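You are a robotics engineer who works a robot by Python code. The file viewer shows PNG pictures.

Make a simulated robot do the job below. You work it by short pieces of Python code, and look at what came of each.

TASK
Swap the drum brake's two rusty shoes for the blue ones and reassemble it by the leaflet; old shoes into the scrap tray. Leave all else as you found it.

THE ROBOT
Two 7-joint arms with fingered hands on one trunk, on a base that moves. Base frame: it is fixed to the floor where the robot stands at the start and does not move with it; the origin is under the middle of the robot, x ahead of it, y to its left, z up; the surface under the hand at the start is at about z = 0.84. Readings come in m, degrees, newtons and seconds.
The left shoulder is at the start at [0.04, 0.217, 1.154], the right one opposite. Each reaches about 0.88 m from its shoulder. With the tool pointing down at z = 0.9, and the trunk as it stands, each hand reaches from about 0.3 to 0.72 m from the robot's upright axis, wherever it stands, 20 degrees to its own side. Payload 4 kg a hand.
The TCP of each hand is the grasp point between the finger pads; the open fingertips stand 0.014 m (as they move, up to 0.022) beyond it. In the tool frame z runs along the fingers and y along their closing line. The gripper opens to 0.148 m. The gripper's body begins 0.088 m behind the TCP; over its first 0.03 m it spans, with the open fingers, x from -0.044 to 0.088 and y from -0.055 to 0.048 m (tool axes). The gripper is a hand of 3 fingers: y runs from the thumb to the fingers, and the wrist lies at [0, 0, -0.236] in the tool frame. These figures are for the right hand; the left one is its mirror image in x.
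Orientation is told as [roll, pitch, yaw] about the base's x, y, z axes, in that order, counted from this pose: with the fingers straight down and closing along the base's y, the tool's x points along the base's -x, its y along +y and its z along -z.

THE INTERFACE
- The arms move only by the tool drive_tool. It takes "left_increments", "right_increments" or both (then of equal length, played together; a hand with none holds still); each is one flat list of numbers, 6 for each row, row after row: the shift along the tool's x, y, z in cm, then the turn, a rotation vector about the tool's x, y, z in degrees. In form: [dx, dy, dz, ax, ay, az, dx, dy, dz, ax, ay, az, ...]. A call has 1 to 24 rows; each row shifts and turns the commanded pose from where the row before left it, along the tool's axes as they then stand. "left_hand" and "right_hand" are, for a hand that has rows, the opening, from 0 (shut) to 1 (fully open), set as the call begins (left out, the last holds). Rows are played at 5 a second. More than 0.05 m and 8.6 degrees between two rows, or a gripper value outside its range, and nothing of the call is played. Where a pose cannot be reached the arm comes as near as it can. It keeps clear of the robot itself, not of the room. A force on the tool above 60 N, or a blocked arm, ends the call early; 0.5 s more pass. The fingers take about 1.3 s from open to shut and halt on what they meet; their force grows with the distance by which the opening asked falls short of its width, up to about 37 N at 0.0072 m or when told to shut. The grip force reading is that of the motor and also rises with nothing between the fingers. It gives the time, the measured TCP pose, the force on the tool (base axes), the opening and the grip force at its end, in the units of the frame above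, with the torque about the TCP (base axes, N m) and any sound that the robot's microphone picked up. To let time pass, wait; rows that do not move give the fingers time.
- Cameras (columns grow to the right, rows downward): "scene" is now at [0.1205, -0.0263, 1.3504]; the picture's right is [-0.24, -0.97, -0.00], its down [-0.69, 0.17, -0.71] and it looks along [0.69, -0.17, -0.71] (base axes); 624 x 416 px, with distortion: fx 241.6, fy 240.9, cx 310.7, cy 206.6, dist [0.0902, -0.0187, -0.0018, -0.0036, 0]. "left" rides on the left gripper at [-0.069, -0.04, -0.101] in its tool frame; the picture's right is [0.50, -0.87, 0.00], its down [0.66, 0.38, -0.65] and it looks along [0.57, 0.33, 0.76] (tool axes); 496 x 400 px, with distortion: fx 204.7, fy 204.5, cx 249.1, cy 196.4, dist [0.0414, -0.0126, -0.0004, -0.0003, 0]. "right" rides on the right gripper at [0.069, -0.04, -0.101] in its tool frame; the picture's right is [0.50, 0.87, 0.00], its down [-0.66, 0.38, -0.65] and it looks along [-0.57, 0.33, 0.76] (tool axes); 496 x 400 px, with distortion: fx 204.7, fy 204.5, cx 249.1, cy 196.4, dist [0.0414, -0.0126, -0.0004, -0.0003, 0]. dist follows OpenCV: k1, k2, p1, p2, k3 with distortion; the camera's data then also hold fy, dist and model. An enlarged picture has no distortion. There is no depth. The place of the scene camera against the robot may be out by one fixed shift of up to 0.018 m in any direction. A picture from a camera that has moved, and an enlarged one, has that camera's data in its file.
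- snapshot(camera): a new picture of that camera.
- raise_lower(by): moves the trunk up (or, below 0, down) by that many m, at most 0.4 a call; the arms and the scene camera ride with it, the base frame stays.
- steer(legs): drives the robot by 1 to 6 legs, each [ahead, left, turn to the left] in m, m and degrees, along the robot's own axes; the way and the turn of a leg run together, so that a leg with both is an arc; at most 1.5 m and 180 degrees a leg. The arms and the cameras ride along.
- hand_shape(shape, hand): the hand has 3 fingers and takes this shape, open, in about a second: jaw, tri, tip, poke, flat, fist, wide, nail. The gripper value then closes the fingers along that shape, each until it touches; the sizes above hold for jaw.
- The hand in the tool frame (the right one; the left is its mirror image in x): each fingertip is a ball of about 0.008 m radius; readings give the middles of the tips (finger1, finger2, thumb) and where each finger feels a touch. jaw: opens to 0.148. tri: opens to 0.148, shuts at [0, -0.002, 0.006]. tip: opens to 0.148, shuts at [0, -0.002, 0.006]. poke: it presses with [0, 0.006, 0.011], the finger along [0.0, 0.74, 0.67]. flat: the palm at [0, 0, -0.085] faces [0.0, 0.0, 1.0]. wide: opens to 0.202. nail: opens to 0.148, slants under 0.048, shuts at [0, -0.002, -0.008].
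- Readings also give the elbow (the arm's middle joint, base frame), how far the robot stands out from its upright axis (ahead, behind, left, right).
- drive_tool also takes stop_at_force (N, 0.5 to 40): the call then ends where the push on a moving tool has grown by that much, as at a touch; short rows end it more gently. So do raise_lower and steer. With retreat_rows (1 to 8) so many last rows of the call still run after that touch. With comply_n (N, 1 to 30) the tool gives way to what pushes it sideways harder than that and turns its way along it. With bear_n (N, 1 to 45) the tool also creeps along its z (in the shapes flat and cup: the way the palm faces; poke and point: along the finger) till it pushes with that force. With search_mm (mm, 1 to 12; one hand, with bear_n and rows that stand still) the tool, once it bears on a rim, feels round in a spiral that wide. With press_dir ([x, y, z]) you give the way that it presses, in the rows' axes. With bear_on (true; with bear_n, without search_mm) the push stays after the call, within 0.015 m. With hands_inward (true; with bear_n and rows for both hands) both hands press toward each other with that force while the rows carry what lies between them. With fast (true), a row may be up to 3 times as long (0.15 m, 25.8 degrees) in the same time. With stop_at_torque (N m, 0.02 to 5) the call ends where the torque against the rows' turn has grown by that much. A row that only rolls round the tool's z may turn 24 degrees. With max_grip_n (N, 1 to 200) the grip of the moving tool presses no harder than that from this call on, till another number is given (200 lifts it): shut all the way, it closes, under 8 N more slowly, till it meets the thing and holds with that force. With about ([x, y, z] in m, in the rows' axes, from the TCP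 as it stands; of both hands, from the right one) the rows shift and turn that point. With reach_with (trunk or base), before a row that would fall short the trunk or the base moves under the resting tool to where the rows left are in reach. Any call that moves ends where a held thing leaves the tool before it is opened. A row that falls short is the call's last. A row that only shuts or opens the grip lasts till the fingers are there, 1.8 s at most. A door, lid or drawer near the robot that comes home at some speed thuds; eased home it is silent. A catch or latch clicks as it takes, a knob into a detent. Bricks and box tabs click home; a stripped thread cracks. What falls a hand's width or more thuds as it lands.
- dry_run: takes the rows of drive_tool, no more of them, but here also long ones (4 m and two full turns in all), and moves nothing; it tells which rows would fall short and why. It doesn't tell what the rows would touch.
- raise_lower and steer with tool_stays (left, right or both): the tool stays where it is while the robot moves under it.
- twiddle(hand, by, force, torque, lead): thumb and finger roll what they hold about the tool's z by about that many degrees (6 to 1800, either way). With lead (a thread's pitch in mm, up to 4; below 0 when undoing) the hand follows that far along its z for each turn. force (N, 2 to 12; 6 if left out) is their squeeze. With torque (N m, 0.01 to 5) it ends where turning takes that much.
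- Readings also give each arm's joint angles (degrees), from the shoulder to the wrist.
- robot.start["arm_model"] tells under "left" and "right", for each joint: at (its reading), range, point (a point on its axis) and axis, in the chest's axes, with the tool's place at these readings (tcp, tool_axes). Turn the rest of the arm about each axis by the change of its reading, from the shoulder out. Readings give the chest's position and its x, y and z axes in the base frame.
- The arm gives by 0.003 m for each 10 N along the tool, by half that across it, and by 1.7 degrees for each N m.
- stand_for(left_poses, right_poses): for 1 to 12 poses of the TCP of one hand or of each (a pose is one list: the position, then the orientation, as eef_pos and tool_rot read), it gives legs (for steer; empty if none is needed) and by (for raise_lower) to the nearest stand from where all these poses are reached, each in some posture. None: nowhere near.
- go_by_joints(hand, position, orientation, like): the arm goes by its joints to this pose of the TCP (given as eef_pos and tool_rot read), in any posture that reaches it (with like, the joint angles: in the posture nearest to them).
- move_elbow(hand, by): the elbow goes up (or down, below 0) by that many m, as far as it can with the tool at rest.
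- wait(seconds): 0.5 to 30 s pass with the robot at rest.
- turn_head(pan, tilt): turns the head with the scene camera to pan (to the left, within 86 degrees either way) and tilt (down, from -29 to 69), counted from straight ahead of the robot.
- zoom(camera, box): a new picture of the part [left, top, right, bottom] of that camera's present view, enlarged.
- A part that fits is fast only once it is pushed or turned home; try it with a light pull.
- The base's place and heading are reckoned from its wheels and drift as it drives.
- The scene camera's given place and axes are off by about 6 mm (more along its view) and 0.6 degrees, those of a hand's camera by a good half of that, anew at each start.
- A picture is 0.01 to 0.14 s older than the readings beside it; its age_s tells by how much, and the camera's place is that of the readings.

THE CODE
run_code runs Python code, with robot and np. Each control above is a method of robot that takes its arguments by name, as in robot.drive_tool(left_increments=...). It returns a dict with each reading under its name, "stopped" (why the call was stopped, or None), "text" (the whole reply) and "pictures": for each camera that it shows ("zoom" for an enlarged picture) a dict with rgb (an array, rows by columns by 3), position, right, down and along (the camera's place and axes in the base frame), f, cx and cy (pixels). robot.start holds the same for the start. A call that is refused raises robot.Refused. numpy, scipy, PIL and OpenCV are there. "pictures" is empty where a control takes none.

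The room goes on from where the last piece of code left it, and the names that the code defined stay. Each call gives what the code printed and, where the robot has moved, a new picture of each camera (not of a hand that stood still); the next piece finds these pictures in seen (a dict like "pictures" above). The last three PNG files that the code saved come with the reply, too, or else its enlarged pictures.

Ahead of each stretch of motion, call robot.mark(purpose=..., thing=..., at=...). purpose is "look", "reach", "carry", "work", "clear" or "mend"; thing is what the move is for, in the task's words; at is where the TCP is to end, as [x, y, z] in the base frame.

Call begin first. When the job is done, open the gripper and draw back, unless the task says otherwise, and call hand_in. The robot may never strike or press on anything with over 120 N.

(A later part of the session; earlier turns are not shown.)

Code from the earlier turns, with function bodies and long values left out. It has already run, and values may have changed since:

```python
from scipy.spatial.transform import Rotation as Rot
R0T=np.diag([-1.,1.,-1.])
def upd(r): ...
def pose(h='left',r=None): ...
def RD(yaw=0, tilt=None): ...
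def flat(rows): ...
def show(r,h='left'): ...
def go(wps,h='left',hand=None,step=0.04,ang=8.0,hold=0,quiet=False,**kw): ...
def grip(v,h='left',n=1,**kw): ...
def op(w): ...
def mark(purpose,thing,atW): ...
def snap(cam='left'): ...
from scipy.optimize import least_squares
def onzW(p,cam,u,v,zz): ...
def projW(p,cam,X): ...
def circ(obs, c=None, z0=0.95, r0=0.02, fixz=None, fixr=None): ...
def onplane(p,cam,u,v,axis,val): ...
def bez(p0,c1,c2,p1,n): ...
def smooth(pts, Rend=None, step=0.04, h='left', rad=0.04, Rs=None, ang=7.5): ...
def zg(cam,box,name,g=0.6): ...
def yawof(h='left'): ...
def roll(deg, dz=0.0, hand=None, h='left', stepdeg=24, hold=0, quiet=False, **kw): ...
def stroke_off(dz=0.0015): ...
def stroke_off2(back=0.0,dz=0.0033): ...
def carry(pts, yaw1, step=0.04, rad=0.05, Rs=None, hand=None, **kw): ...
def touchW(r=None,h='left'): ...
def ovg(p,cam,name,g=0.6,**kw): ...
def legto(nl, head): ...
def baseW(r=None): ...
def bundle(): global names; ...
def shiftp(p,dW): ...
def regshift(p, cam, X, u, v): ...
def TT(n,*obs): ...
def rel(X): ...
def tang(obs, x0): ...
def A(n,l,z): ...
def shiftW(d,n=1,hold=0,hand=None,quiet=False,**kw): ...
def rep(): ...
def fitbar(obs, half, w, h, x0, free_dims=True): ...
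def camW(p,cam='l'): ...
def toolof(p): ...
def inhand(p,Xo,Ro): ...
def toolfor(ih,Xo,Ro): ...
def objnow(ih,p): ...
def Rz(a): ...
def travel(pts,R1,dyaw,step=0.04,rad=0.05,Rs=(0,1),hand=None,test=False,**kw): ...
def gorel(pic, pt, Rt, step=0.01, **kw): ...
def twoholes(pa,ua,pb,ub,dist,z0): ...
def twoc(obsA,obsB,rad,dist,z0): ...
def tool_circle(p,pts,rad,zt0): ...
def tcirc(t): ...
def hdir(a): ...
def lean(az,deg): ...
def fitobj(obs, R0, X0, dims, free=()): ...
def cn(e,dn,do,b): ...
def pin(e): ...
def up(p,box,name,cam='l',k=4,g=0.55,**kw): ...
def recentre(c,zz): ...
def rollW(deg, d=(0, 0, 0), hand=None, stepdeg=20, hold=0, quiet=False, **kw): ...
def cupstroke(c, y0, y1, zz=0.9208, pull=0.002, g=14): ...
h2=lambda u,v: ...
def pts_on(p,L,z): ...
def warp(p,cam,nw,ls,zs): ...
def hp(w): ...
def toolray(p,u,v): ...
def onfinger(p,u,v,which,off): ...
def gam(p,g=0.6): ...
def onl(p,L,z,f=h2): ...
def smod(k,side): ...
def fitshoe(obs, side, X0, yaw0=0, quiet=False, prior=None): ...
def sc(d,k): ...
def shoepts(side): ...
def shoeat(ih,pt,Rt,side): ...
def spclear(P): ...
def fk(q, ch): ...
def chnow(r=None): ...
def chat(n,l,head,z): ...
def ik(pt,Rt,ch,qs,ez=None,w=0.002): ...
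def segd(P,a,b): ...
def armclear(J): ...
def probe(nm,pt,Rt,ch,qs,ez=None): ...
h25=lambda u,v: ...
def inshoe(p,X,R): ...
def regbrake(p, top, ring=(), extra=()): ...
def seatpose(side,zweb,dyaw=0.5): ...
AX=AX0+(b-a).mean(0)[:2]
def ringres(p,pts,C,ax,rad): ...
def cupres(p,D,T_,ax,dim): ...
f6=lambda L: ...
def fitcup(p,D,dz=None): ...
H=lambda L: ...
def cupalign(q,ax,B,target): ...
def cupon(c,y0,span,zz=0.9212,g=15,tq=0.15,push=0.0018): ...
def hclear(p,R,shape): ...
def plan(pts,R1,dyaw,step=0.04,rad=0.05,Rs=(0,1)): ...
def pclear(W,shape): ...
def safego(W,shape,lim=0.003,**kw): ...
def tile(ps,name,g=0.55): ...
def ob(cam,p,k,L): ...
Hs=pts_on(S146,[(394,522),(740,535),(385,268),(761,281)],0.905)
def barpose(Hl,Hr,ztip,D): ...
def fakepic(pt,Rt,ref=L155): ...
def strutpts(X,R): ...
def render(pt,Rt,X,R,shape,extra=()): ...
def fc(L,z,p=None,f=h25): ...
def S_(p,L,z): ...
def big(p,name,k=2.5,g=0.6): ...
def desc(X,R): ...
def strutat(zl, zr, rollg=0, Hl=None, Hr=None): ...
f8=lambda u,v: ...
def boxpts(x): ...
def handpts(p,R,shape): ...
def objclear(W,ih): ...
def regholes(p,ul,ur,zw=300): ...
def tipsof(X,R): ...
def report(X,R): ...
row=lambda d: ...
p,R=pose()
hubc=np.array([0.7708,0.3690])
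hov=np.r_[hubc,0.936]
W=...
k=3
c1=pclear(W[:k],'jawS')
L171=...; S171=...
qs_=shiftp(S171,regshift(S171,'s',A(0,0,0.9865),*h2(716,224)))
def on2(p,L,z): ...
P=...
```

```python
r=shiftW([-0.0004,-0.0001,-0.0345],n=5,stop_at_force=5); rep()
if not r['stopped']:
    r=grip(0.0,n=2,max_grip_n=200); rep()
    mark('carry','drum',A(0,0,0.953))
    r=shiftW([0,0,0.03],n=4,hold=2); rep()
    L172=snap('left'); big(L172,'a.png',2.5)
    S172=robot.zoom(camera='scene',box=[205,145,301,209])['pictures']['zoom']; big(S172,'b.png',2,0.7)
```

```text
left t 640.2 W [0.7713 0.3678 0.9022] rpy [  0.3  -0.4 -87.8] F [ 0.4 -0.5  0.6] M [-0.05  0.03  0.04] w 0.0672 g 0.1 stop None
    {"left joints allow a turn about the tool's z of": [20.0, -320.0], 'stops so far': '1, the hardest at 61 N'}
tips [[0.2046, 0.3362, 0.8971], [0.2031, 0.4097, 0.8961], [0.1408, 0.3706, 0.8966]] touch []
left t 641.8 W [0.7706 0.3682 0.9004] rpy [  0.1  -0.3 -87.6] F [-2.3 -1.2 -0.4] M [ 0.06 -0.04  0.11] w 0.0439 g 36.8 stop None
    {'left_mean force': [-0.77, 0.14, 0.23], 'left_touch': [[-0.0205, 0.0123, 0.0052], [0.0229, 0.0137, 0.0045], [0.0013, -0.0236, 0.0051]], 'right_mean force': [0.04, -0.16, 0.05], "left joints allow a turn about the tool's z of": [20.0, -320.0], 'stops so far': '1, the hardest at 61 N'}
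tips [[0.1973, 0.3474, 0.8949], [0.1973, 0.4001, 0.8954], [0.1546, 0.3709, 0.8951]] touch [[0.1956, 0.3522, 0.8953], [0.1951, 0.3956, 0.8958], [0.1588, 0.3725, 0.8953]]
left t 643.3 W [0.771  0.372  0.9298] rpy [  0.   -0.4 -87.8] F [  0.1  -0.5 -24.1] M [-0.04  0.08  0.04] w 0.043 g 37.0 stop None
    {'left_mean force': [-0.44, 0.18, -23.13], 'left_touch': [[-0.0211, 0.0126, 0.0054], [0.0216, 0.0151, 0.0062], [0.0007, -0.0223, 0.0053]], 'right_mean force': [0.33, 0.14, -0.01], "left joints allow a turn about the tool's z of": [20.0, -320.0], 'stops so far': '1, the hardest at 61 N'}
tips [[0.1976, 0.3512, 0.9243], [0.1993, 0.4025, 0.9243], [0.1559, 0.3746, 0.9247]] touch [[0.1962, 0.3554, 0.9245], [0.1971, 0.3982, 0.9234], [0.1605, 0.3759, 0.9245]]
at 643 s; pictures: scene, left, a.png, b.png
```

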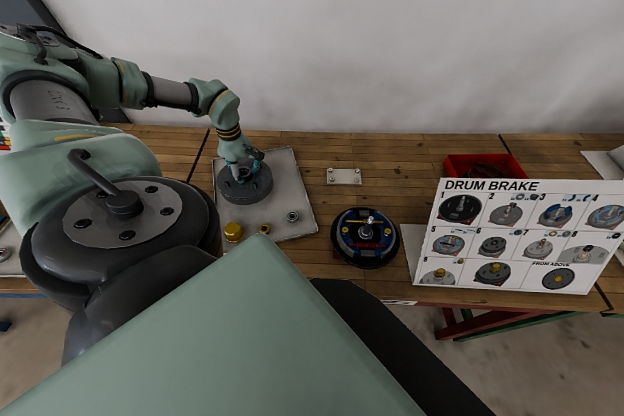

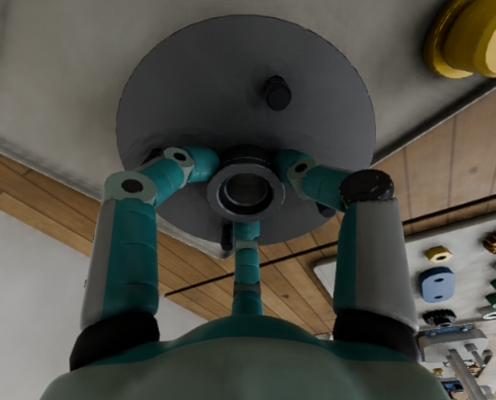

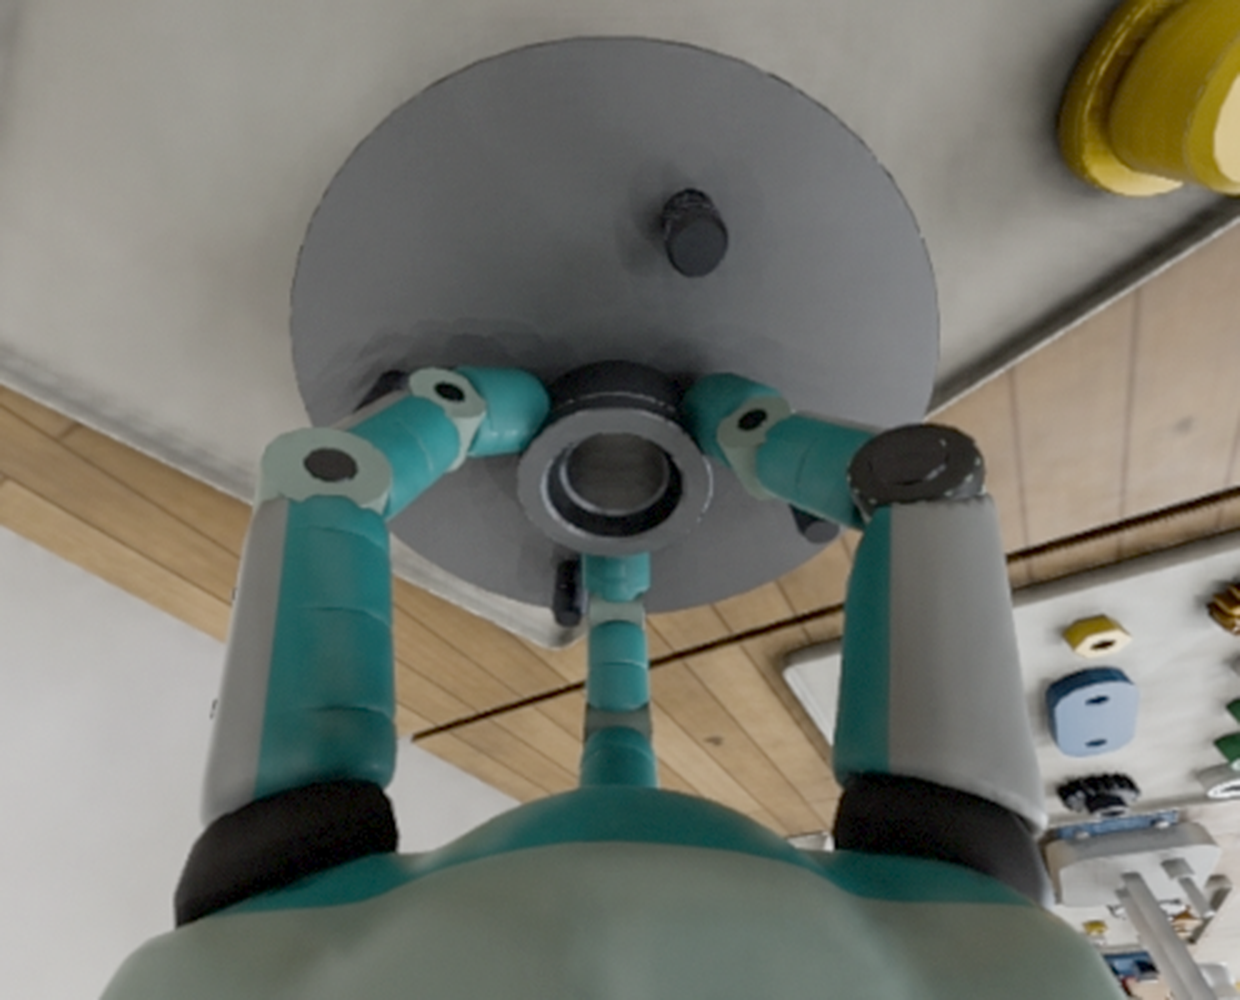

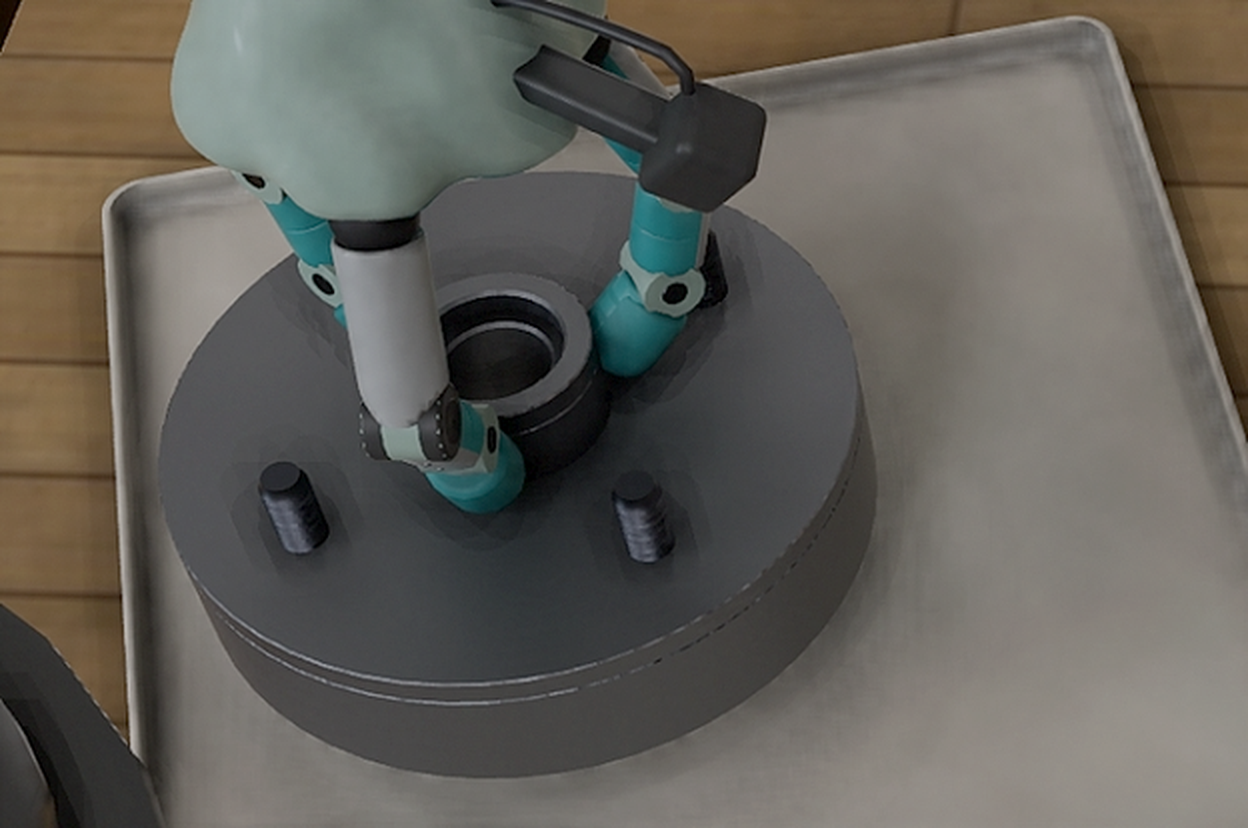

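```python
from scipy.ndimage import map_coordinates, gaussian_filter
def circ3(c,nrm,r,az):
    nrm=nrm/np.linalg.norm(nrm); e1=np.cross([0,1.,0],nrm); e1/=np.linalg.norm(e1); e2=np.cross(nrm,e1)
    a=np.radians(np.array(az,float))[:,None]; return c+r*(np.cos(a)*e1+np.sin(a)*e2)
def edges(p,cam,c,nrm,r,az,win=3.0,sign=0,sig=0.8,g=0.5):
    G=gaussian_filter((p['rgb'].astype(float).mean(2)/255)**g,sig); P=projW(p,cam,circ3(c,nrm,r,az)); P2=projW(p,cam,circ3(c,nrm,r,np.array(az)+0.5)); Po=projW(p,cam,circ3(c,nrm,r*1.02,az)); out=[]
    for a,b,o,z in zip(P,P2,Po,az):
        t=(b-a)/np.linalg.norm(b-a); n=np.array([t[1],-t[0]]); n*=np.sign(n@(o-a)); s_=np.linspace(-win,win,61); Q=a+s_[:,None]*n
        if Q.min()<1 or Q[:,0].max()>G.shape[1]-2 or Q[:,1].max()>G.shape[0]-2: continue
        v=map_coordinates(G,[Q[:,1],Q[:,0]],order=3); d=np.gradient(v); k=np.argmax(d*sign if sign else np.abs(d))
        if 0<k<60: out.append((z,Q[k],n))
    return out
def fitcirc(sets,c0,n0=(0,0,1.),freeR=False,freeN=True,fixz=False):
    # sets: (pic,cam,dz,r,edges)
    n0=np.array(n0,float)
    def f(x):
        nrm=n0+(np.r_[x[3:5],0] if freeN else 0); nrm=nrm/np.linalg.norm(nrm); out=[]
        for p,cam,dz,r,E in sets:
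            P=projW(p,cam,circ3(x[:3]+dz*nrm,nrm,r+(x[5] if freeR else 0),[e[0] for e in E])); out+=[(a-e[1])@e[2] for a,e in zip(P,E)]
        return out+[(x[2]-c0[2])*(1e5 if fixz else 1),x[3]*1e-2,x[4]*1e-2,x[5]]
    s_=least_squares(f,np.r_[c0,0,0,0],x_scale=[.001]*3+[.01]*2+[.001],loss='soft_l1',f_scale=0.5)
    nrm=n0+(np.r_[s_.x[3:5],0] if freeN else 0); return s_.x[:3],nrm/np.linalg.norm(nrm),s_.x[5],np.median(np.abs(s_.fun[:-4])).round(2)
def drumfit(p,c0=None):
    p0,R0=toolof(p); c=p0+[0,0,-0.0195] if c0 is None else c0; nrm=-R0[:,2]; yw=Rot.from_matrix(R0@R0T).as_euler('xyz',degrees=True)[2]; ca=yw-30
    for it in range(3):
        E1=edges(p,'l',c,nrm,0.0868,list(ca+np.r_[-70:71:5,135:165:5,195:225:5]),win=4 if it==0 else 2,sign=0)
        E2=edges(p,'l',c+0.024*nrm,nrm,0.0243,list(ca+np.r_[-40:41:8,100:165:8,195:260:8]),win=3 if it==0 else 1.5,sign=0)
        c,nrm,_,e=fitcirc([(p,'l',0,0.0868,E1),(p,'l',0.024,0.0243,E2)],c,nrm)
    return c,nrm,e
for p_ in (L172,):
    c,nrm,e=drumfit(p_); print(c-toolof(p_)[0],np.degrees(nrm[:2]),np.degrees(-toolof(p_)[1][:2,2]),e)
c,nrm,e=drumfit(L171,np.array([0.7719,0.369,0.881])); print('on tray',c,np.degrees(nrm[:2]),e)
top=A(0,0,1.062)
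W=plan([np.array([0.765,0.355,0.99]),np.array([0.69,0.20,1.062]),top+[0.012,0.03,0],top],RD(-88),0,step=0.025,rad=0.05)
print([(np.linalg.norm(w[0][:2]-AX).round(3),w[0][2].round(3)) for w in W])
r=go(W,hold=3); rep()
L173=snap('left'); big(L173,'a.png',2.5)
S173=robot.zoom(camera='scene',box=[315,160,465,270])['pictures']['zoom']; big(S173,'b.png',2,0.7)
c,nrm,e=drumfit(L173); print(rel(c),c-toolof(L173)[0],np.degrees(nrm[:2]),e)
```

```text
[ 0.0012  0.0004 -0.0185] [0.4212 0.275 ] [0.0347 0.3931] 0.4
on tray [0.772  0.3689 0.8814] [ 0.4666 -0.9385] 0.47
[(np.float64(0.414), np.float64(0.943)), (np.float64(0.405), np.float64(0.966)), (np.float64(0.39), np.float64(0.985)), (np.float64(0.371), np.float64(1.001)), (np.float64(0.348), np.float64(1.012)), (np.float64(0.326), np.float64(1.021)), (np.float64(0.303), np.float64(1.031)), (np.float64(0.28), np.float64(1.04)), (np.float64(0.257), np.float64(1.049)), (np.float64(0.233), np.float64(1.056)), (np.float64(0.209), np.float64(1.06)), (np.float64(0.184), np.float64(1.062)), (np.float64(0.159), np.float64(1.062)), (np.float64(0.135), np.float64(1.062)), (np.float64(0.11), np.float64(1.062)), (np.float64(0.085), np.float64(1.062)), (np.float64(0.061), np.float64(1.062)), (np.float64(0.036), np.float64(1.062)), (np.float64(0.011), np.float64(1.062)), (np.float64(0.0), np.float64(1.062))]
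left t 649.0 W [ 0.5843 -0.0056  1.0623] rpy [ -0.2   0.3 -88.4] F [  0.2  -0.4 -24.3] M [-0.02  0.02  0.03] w 0.0425 g 36.7 stop None
    {'left_mean force': [-0.28, -0.12, -23.79], 'left_touch': [[-0.0222, 0.0114, 0.0054], [0.0222, 0.0151, 0.0058], [0.0006, -0.0235, 0.0052]], 'right_mean force': [0.05, 0.2, -0.13], "left joints allow a turn about the tool's z of": [80.0, -290.0], 'stops so far': '1, the hardest at 61 N'}
tips [[0.0106, -0.0265, 1.0564], [0.0129, 0.0248, 1.0571], [-0.0309, -0.0026, 1.0573]] touch [[0.0081, -0.0234, 1.0567], [0.0106, 0.0211, 1.0566], [-0.0274, -0.0015, 1.0572]]
[ 0.     -0.0035  1.0409] [ 0.0016  0.0004 -0.0194] [ 0.237  -0.4179] 0.5
at 649 s; pictures: scene, left, a.png, b.png
```

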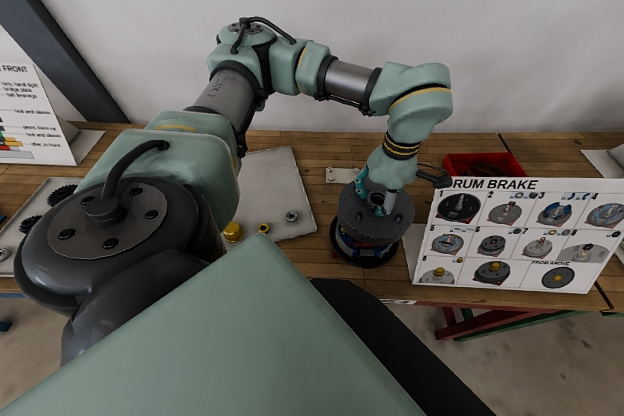

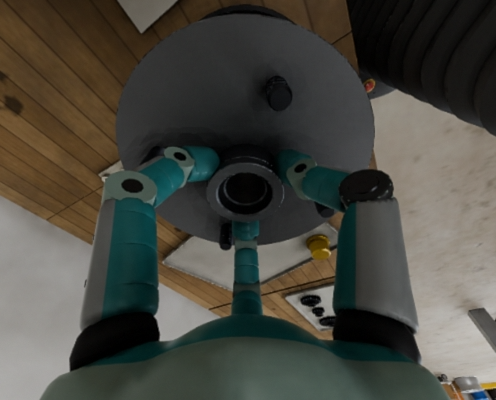

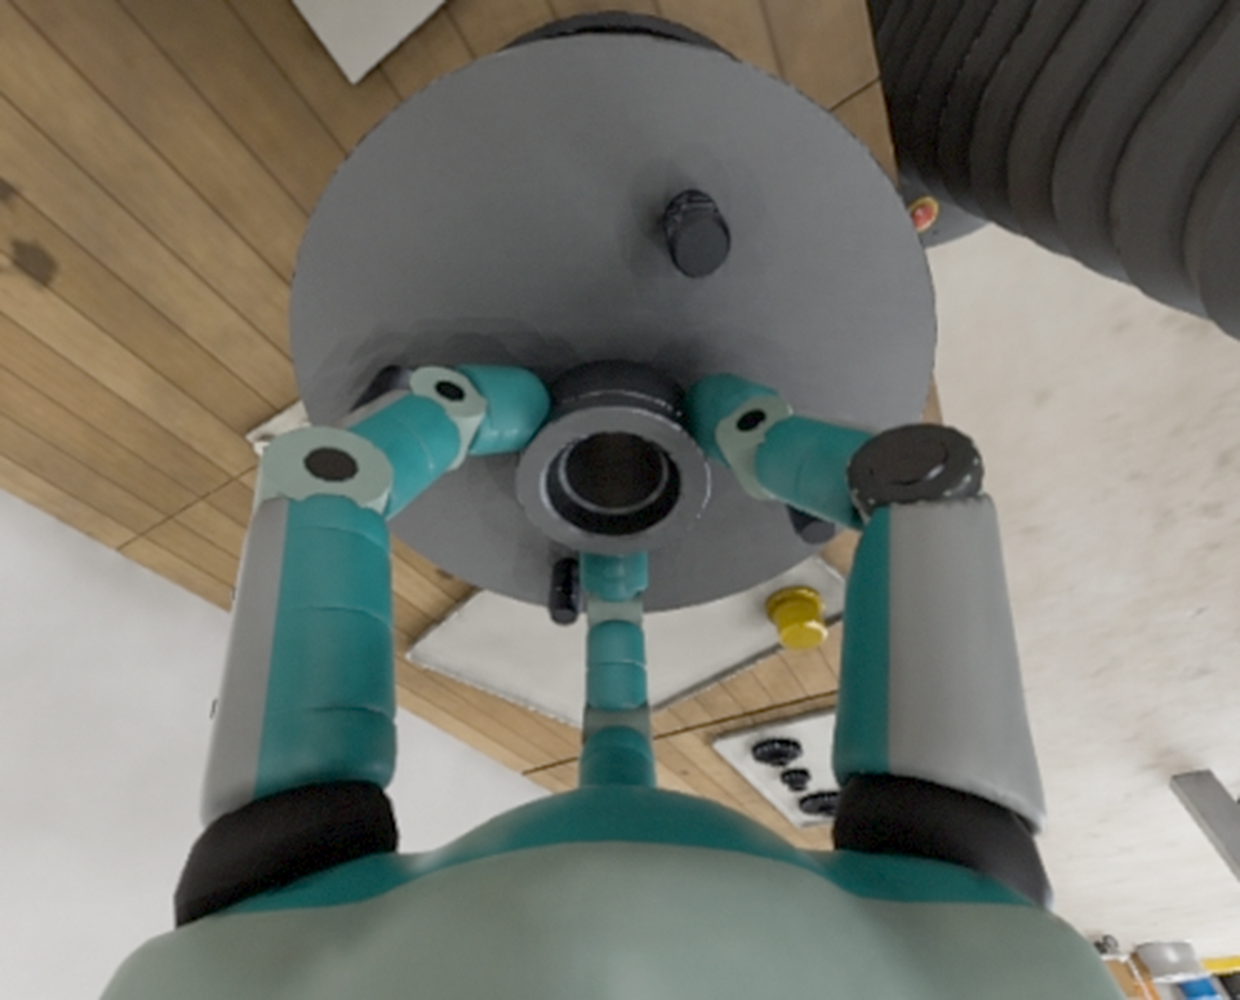

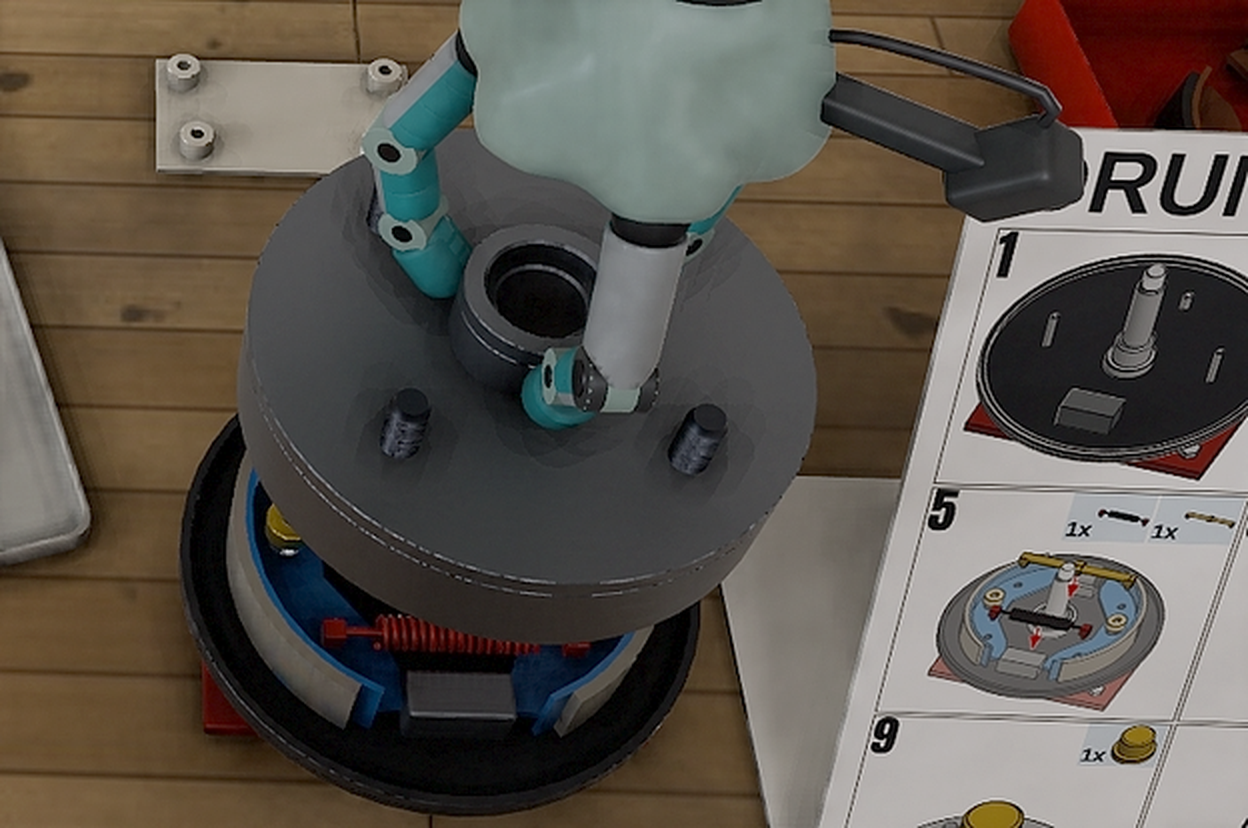

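```python
p,R=pose()
rows=[row([0.0006,0.0025,-0.008])]+[row([0,0,-0.0103])]*7+[[0]*6]*2
r=upd(robot.drive_tool(left_increments=flat(rows),stop_at_force=8)); show(r)
L174=snap('left'); L174z=robot.zoom(camera='left',box=[195,145,300,230])['pictures']['zoom']; big(L174z,'a.png',2.5)
S174=robot.zoom(camera='scene',box=[320,195,425,272])['pictures']['zoom']; big(S174,'b.png',2,0.6)
c,nrm,e=drumfit(L174); print(rel(c),c-toolof(L174)[0],np.degrees(nrm[:2]),e)
```

```text
left t 652.7 W [ 0.5876 -0.0035  0.9805] rpy [ -0.2   0.3 -88.4] F [  0.6   0.4 -24. ] M [-0.03  0.04  0.  ] w 0.0425 g 36.9 stop None
    {'left_mean force': [0.18, -0.54, -24.29], 'left_touch': [[-0.0227, 0.0123, 0.005], [0.022, 0.0149, 0.005], [0.0013, -0.0225, 0.0045]], 'right_mean force': [0.44, -0.2, 0.25], "left joints allow a turn about the tool's z of": [90.0, -290.0], 'stops so far': '1, the hardest at 61 N'}
[-0.      0.0016  0.9622] [ 0.0016  0.0003 -0.0194] [ 0.0422 -0.309 ] 0.3
at 653 s; pictures: scene, left, a.png, b.png
```

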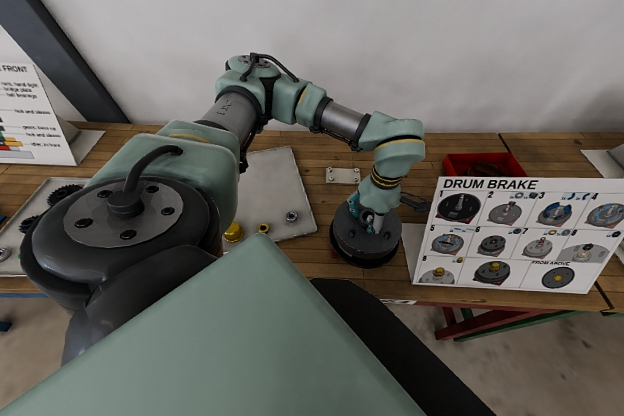

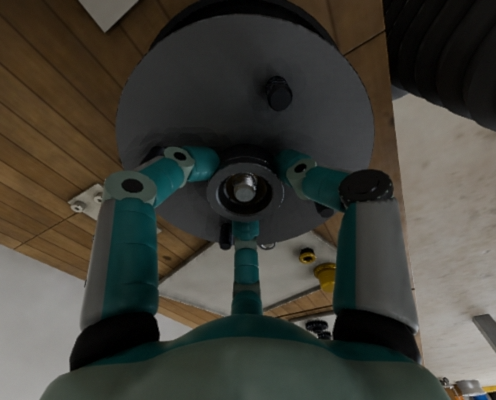

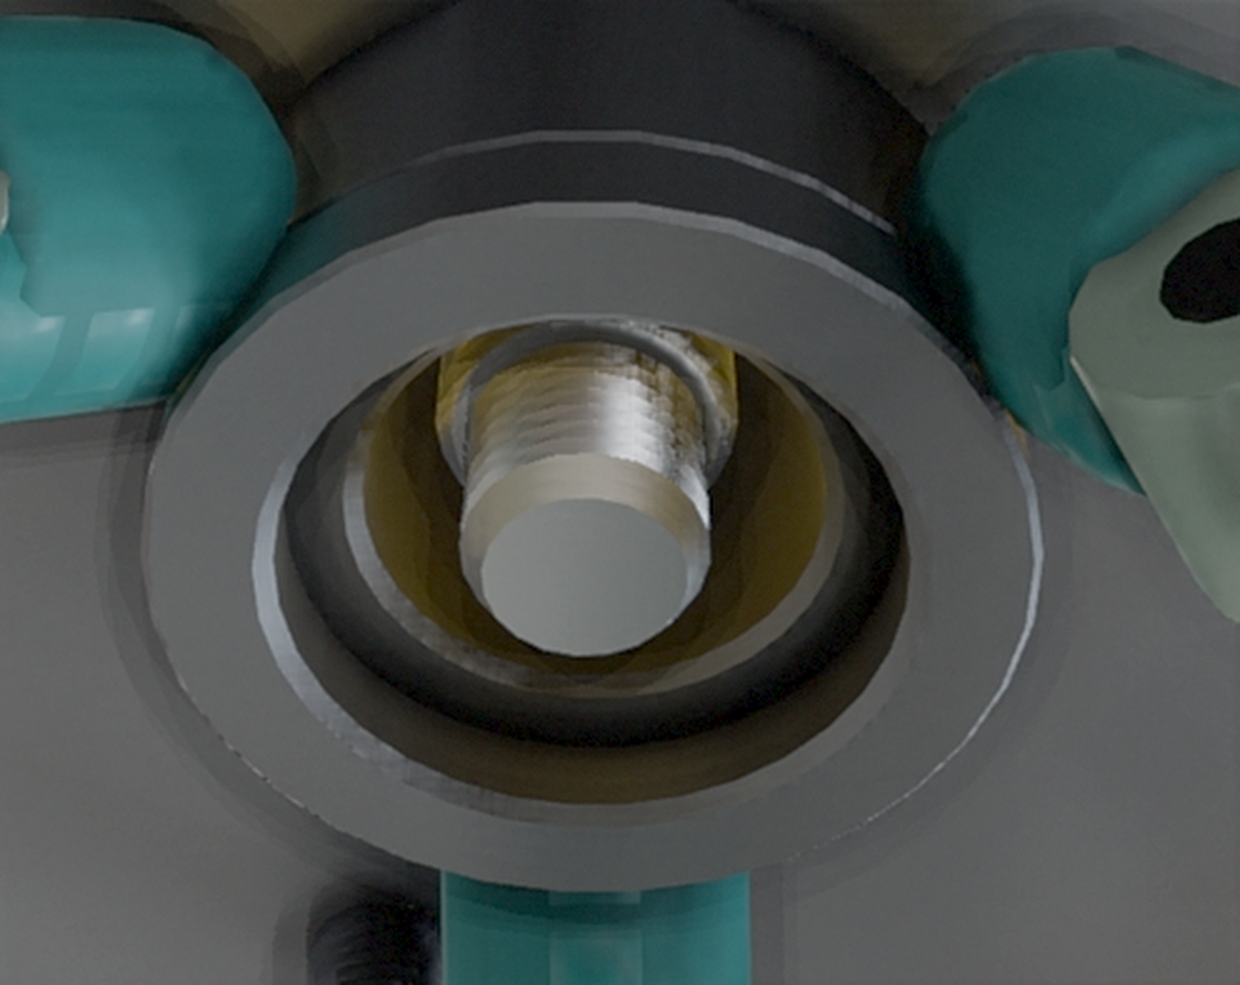

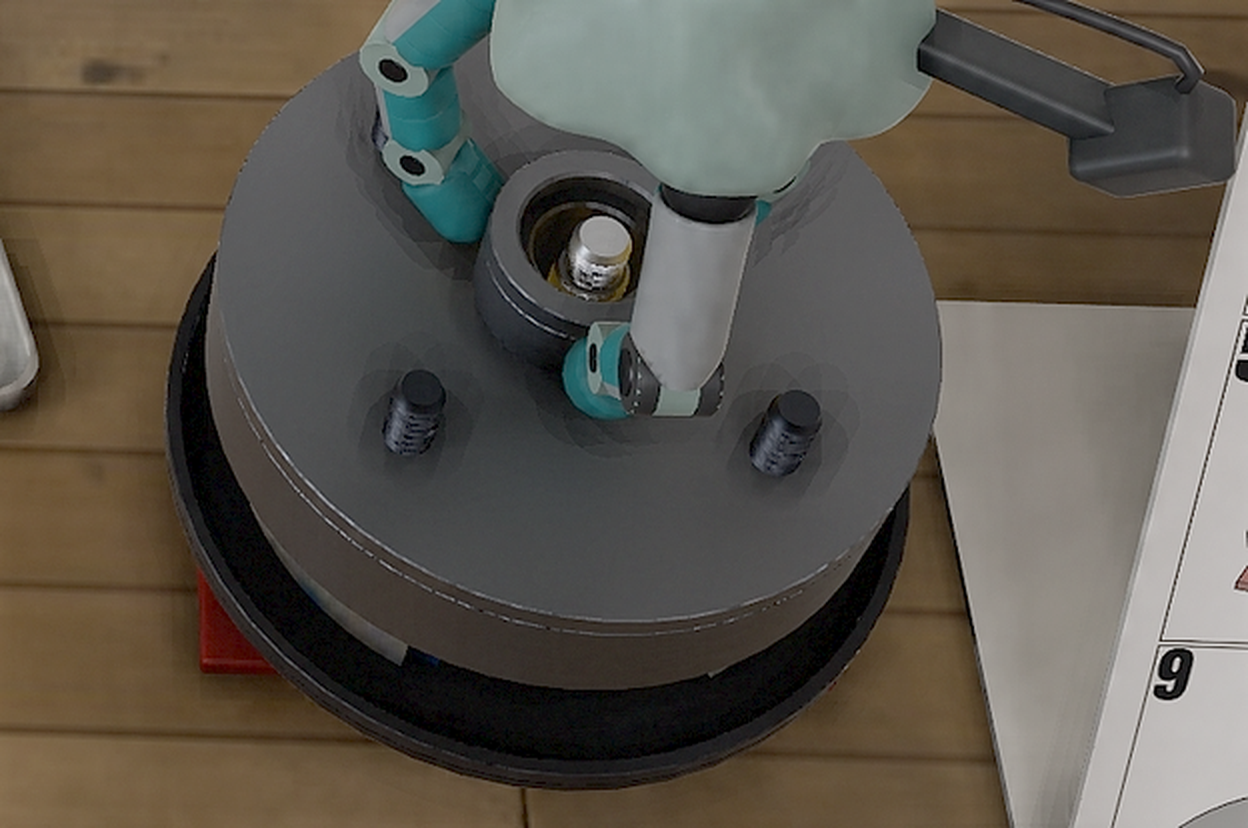

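```python
ring=[(146,545),(1045,555),(590,201),(600,892),(290,283),(900,290),(290,795),(900,803)]
for zh in (0.9845,0.9862,0.988):
    cc=fc(ring,zh,L174z); st=onzW(L174z,'l',*h25(584,577),0.9865)
    cs=circ([('s',S174,[h2(*uv) for uv in [(490,240),(590,150),(520,175),(500,280),(540,313),(590,325),(650,170)]])],fixz=zh,fixr=0.0243); ss=onzW(S174,'s',*h2(604,236),0.9865)
    print(zh,'hand: spindle-hub',((st[:2]-cc['c'])*1000).round(1),cc['r'],' scene:',((ss[:2]-cs['c'])*1000).round(1),cs['rms'])
```

```text
0.9845 hand: spindle-hub [-0.5 -2.5] 0.0255  scene: [-0.6 -2.4] 1.0
0.9862 hand: spindle-hub [ 0.2 -1.2] 0.025  scene: [ 0.6 -2.8] 0.96
0.988 hand: spindle-hub [0.9 0.1] 0.0246  scene: [ 1.8 -3.1] 0.92
at 653 s; pictures: none, as the robot has not moved
```

```python
p,R=pose()
rows=[row([-0.0002,-0.0018,-0.0005]),[0]*6]+[row([0,0,-0.004])]*9
r=upd(robot.drive_tool(left_increments=flat(rows),stop_at_force=12)); show(r)
L175=snap('left'); L175z=robot.zoom(camera='left',box=[195,145,300,250])['pictures']['zoom']; big(L175z,'a.png',2)
S175=robot.zoom(camera='scene',box=[320,195,425,272])['pictures']['zoom']; big(S175,'b.png',2,0.6)
c,nrm,e=drumfit(L175); print(rel(c),c-toolof(L175)[0],np.degrees(nrm[:2]),e)
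```

```text
left t 655.6 W [ 0.5868 -0.0058  0.9539] rpy [ -0.2   0.4 -88.3] F [  0.2   2.9 -19.4] M [ 0.06 -0.02  0.03] w 0.0425 g 37.2 stop stopped in row 11 (left hand): the force on the tool changed by as much as was asked; the commanded pose now lies on the row's line, as far along as the tool got
    {'left_touch': [[-0.0215, 0.0122, 0.0044], [0.0215, 0.0154, 0.006], [0.0011, -0.0229, 0.0049]], "left joints allow a turn about the tool's z of": [100.0, -290.0], 'stops so far': '1, the hardest at 61 N', 'stopped in row 11 (left hand)': "the force on the tool changed by as much as was asked; the commanded pose now lies on the row's line, as far along as the tool got"}
[ 0.0014 -0.0018  0.9349] [ 0.0016  0.0005 -0.0193] [ 0.0921 -0.7137] 0.23
at 656 s; pictures: scene, left, a.png, b.png
```

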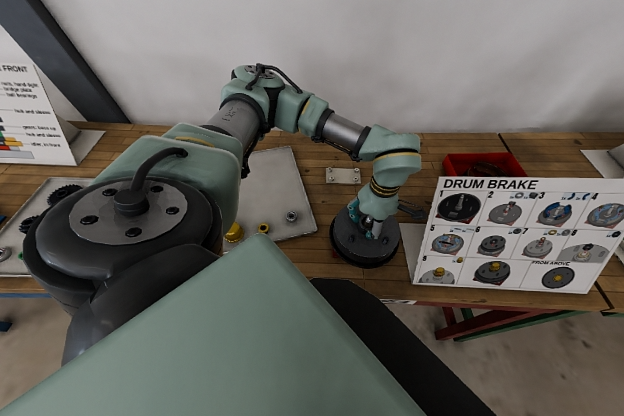

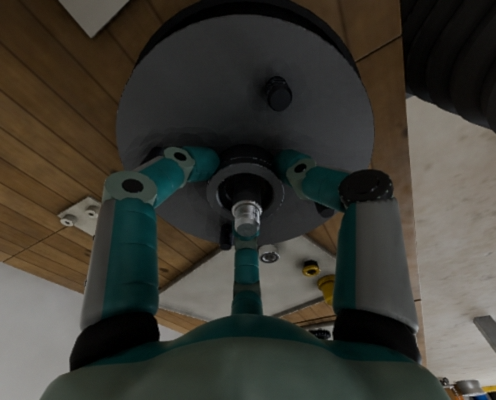

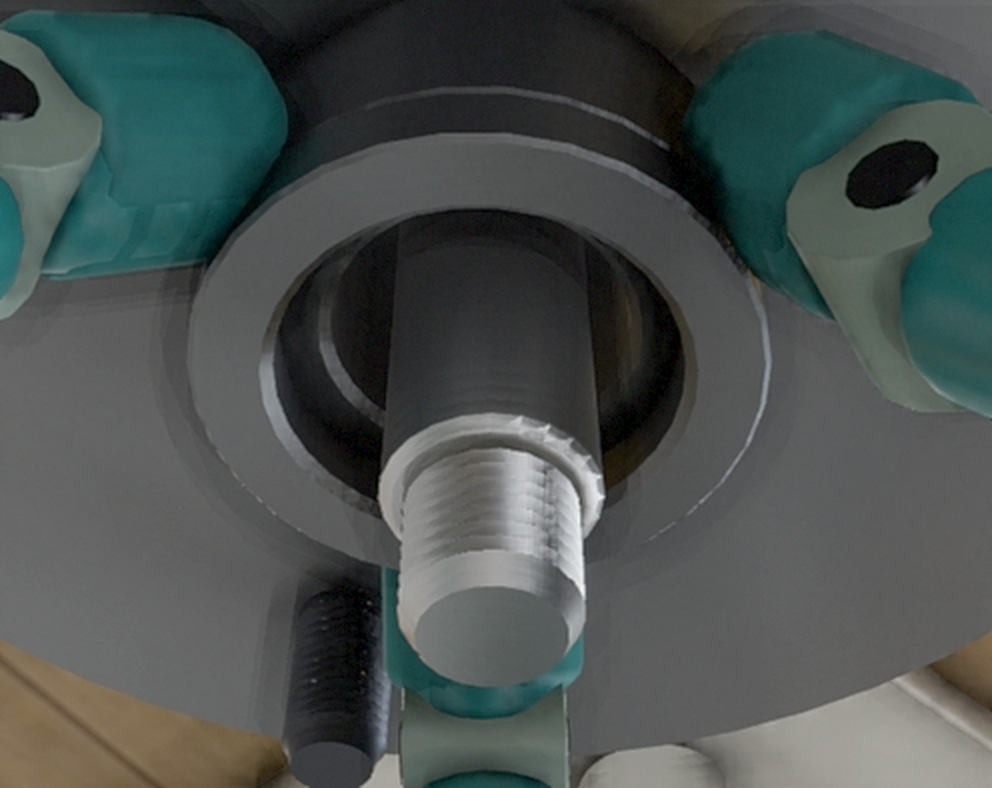

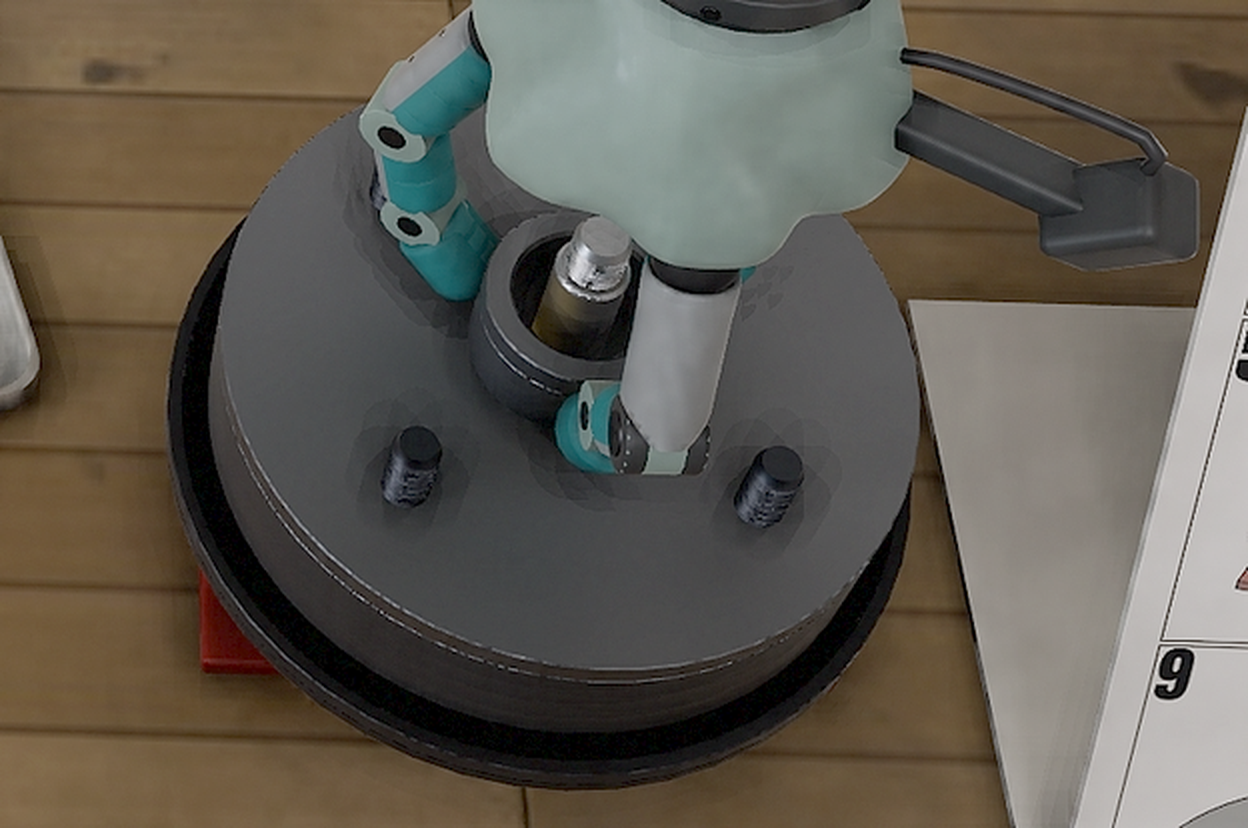

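```python
mark('work','drum',A(0,0,0.953))
p,R=pose()
rows=[row([-0.0006,0.0010,0.0]),[0]*6]+[row([0,0,-0.002])]*7+[[0]*6]
r=upd(robot.drive_tool(left_increments=flat(rows),stop_at_force=32)); show(r)
L176=snap('left'); L176z=robot.zoom(camera='left',box=[195,145,300,250])['pictures']['zoom']; big(L176z,'a.png',2)
S176=robot.zoom(camera='scene',box=[320,195,425,272])['pictures']['zoom']; big(S176,'b.png',2,0.6)
c,nrm,e=drumfit(L176); print(rel(c),c-toolof(L176)[0],np.degrees(nrm[:2]),e)
```

```text
left t 657.7 W [ 0.5872 -0.0058  0.9524] rpy [  0.2   0.  -88.2] F [0.6 4.6 6.9] M [ 0.1  -0.04  0.01] w 0.0428 g 37.0 stop None
    {'left_touch': [[-0.0203, 0.013, 0.0056], [0.0228, 0.0158, 0.0055], [0.001, -0.0218, 0.0053]], "left joints allow a turn about the tool's z of": [100.0, -290.0], 'stops so far': '1, the hardest at 61 N'}
[0.0006 0.0003 0.9339] [ 0.0018  0.0007 -0.0184] [-1.1743 -0.3241] 0.32
at 658 s; pictures: scene, a.png, b.png
```

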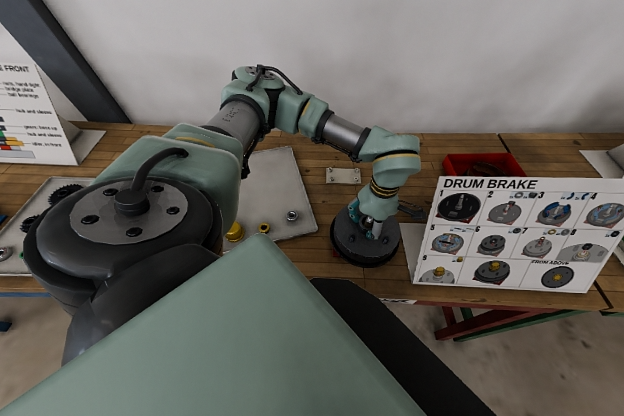

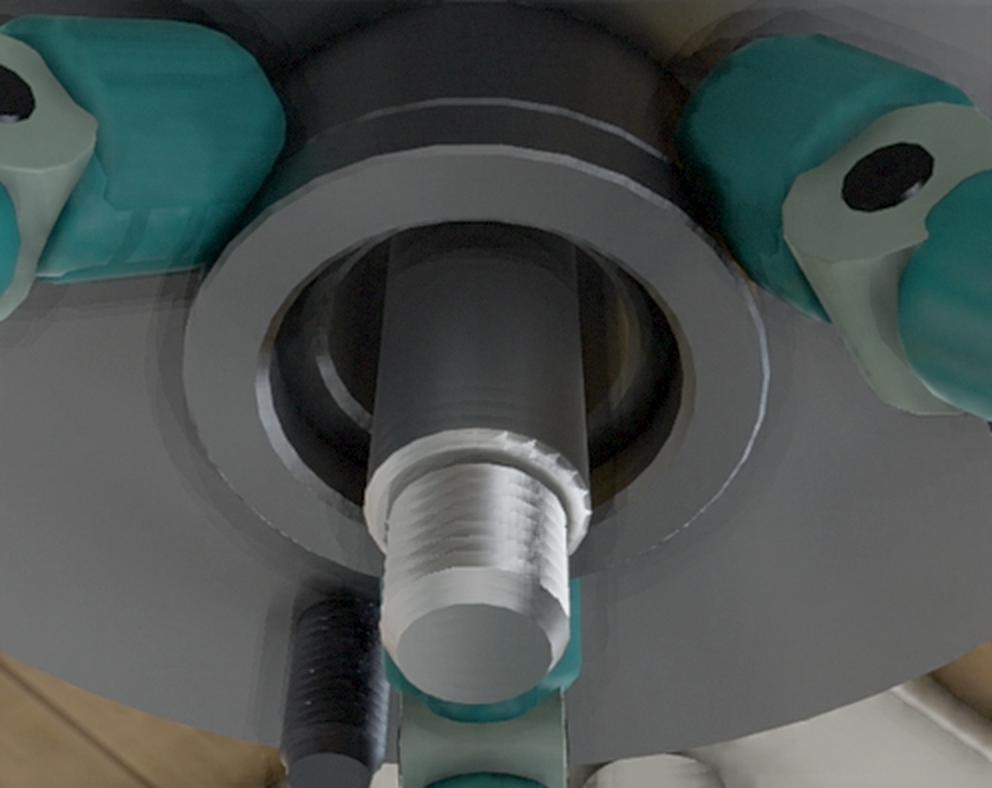

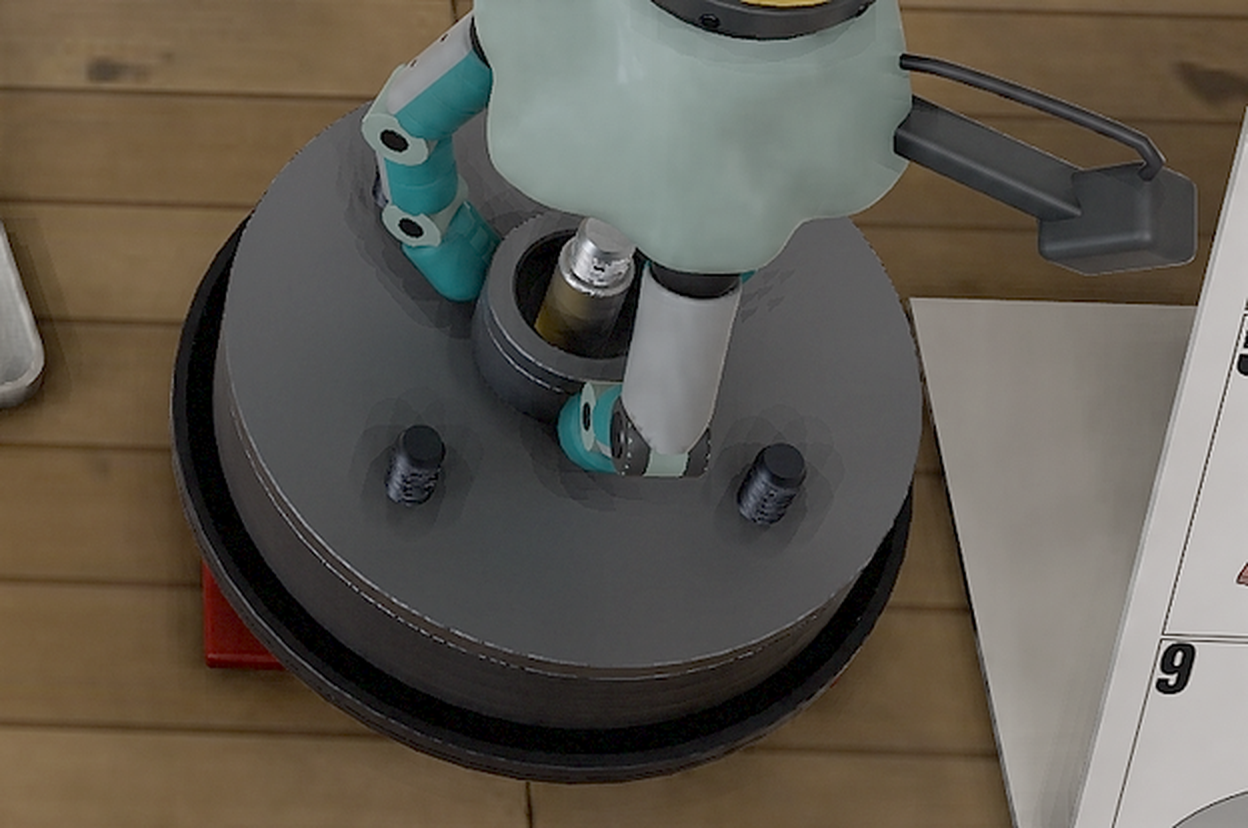

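```python
mark('clear','drum',A(0,0,1.015))
p,R=pose()
r=upd(robot.drive_tool(left_increments=flat([row([0,0.0008,0.002])]))); show(r)
r=grip(op(0.056),n=1)
brg=np.array([0.6659,0.2118]); hov=np.r_[brg,0.886]
mark('reach','outer bearing',np.r_[brg,0.861])
W=plan([A(0,0,0.985),A(0.002,0.005,1.02),np.array([0.645,0.15,1.0]),np.r_[brg,0.93],hov],RD(-88),0,step=0.035,rad=0.025)
print([rel(w[0]).round(3).tolist() for w in W])
r=safego(W,'jaw68',0.004,hold=1); rep()
L177=robot.zoom(camera='left',box=[180,110,320,230])['pictures']['zoom']; big(L177,'a.png',2.5)
S177=robot.zoom(camera='scene',box=[326,200,410,270])['pictures']['zoom']; big(S177,'b.png',2,0.6)
```

```text
left t 658.2 W [ 0.5872 -0.0057  0.9525] rpy [  0.2   0.  -88.2] F [2.3 3.7 5.7] M [ 0.14 -0.04  0.  ] w 0.0428 g 37.4 stop None
    {'left_touch': [[-0.0212, 0.0133, 0.0049], [0.0233, 0.0153, 0.0066], [0.0015, -0.0218, 0.0055]], "left joints allow a turn about the tool's z of": [100.0, -290.0], 'stops so far': '1, the hardest at 61 N'}
left t 661.0 W [ 0.5861 -0.0055  0.9541] rpy [  0.2   0.  -88.2] F [ 0.3  0.4 -0.2] M [-0.   -0.02 -0.02] w 0.0575 g 0.1 stop None
    {'left_mean force': [0.1, 0.17, -3.82], 'right_mean force': [-0.01, 0.08, -0.05], "left joints allow a turn about the tool's z of": [100.0, -290.0], 'stops so far': '1, the hardest at 61 N'}
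[[-0.001, -0.0, 0.972], [0.001, 0.003, 1.004], [0.01, 0.027, 1.017], [0.021, 0.057, 1.013], [0.032, 0.087, 1.009], [0.043, 0.117, 1.005], [0.054, 0.146, 0.999], [0.063, 0.171, 0.981], [0.07, 0.192, 0.957], [0.076, 0.21, 0.932], [0.078, 0.216, 0.9], [0.078, 0.216, 0.886]]
clear (array([0.0228, 0.0531]), array([0, 0]), 12)
left t 664.2 W [0.6655 0.2161 0.8739] rpy [ -0.2   0.3 -87.7] F [ 0.7 -0.  -0.1] M [ 0.02 -0.01  0.02] w 0.0575 g 0.0 stop None
    {"left joints allow a turn about the tool's z of": [60.0, -290.0], 'stops so far': '1, the hardest at 61 N'}
tips [[0.0966, 0.1903, 0.8686], [0.0945, 0.2522, 0.8678], [0.0414, 0.219, 0.8671]] touch []
at 664 s; pictures: scene, left, a.png, b.png
```

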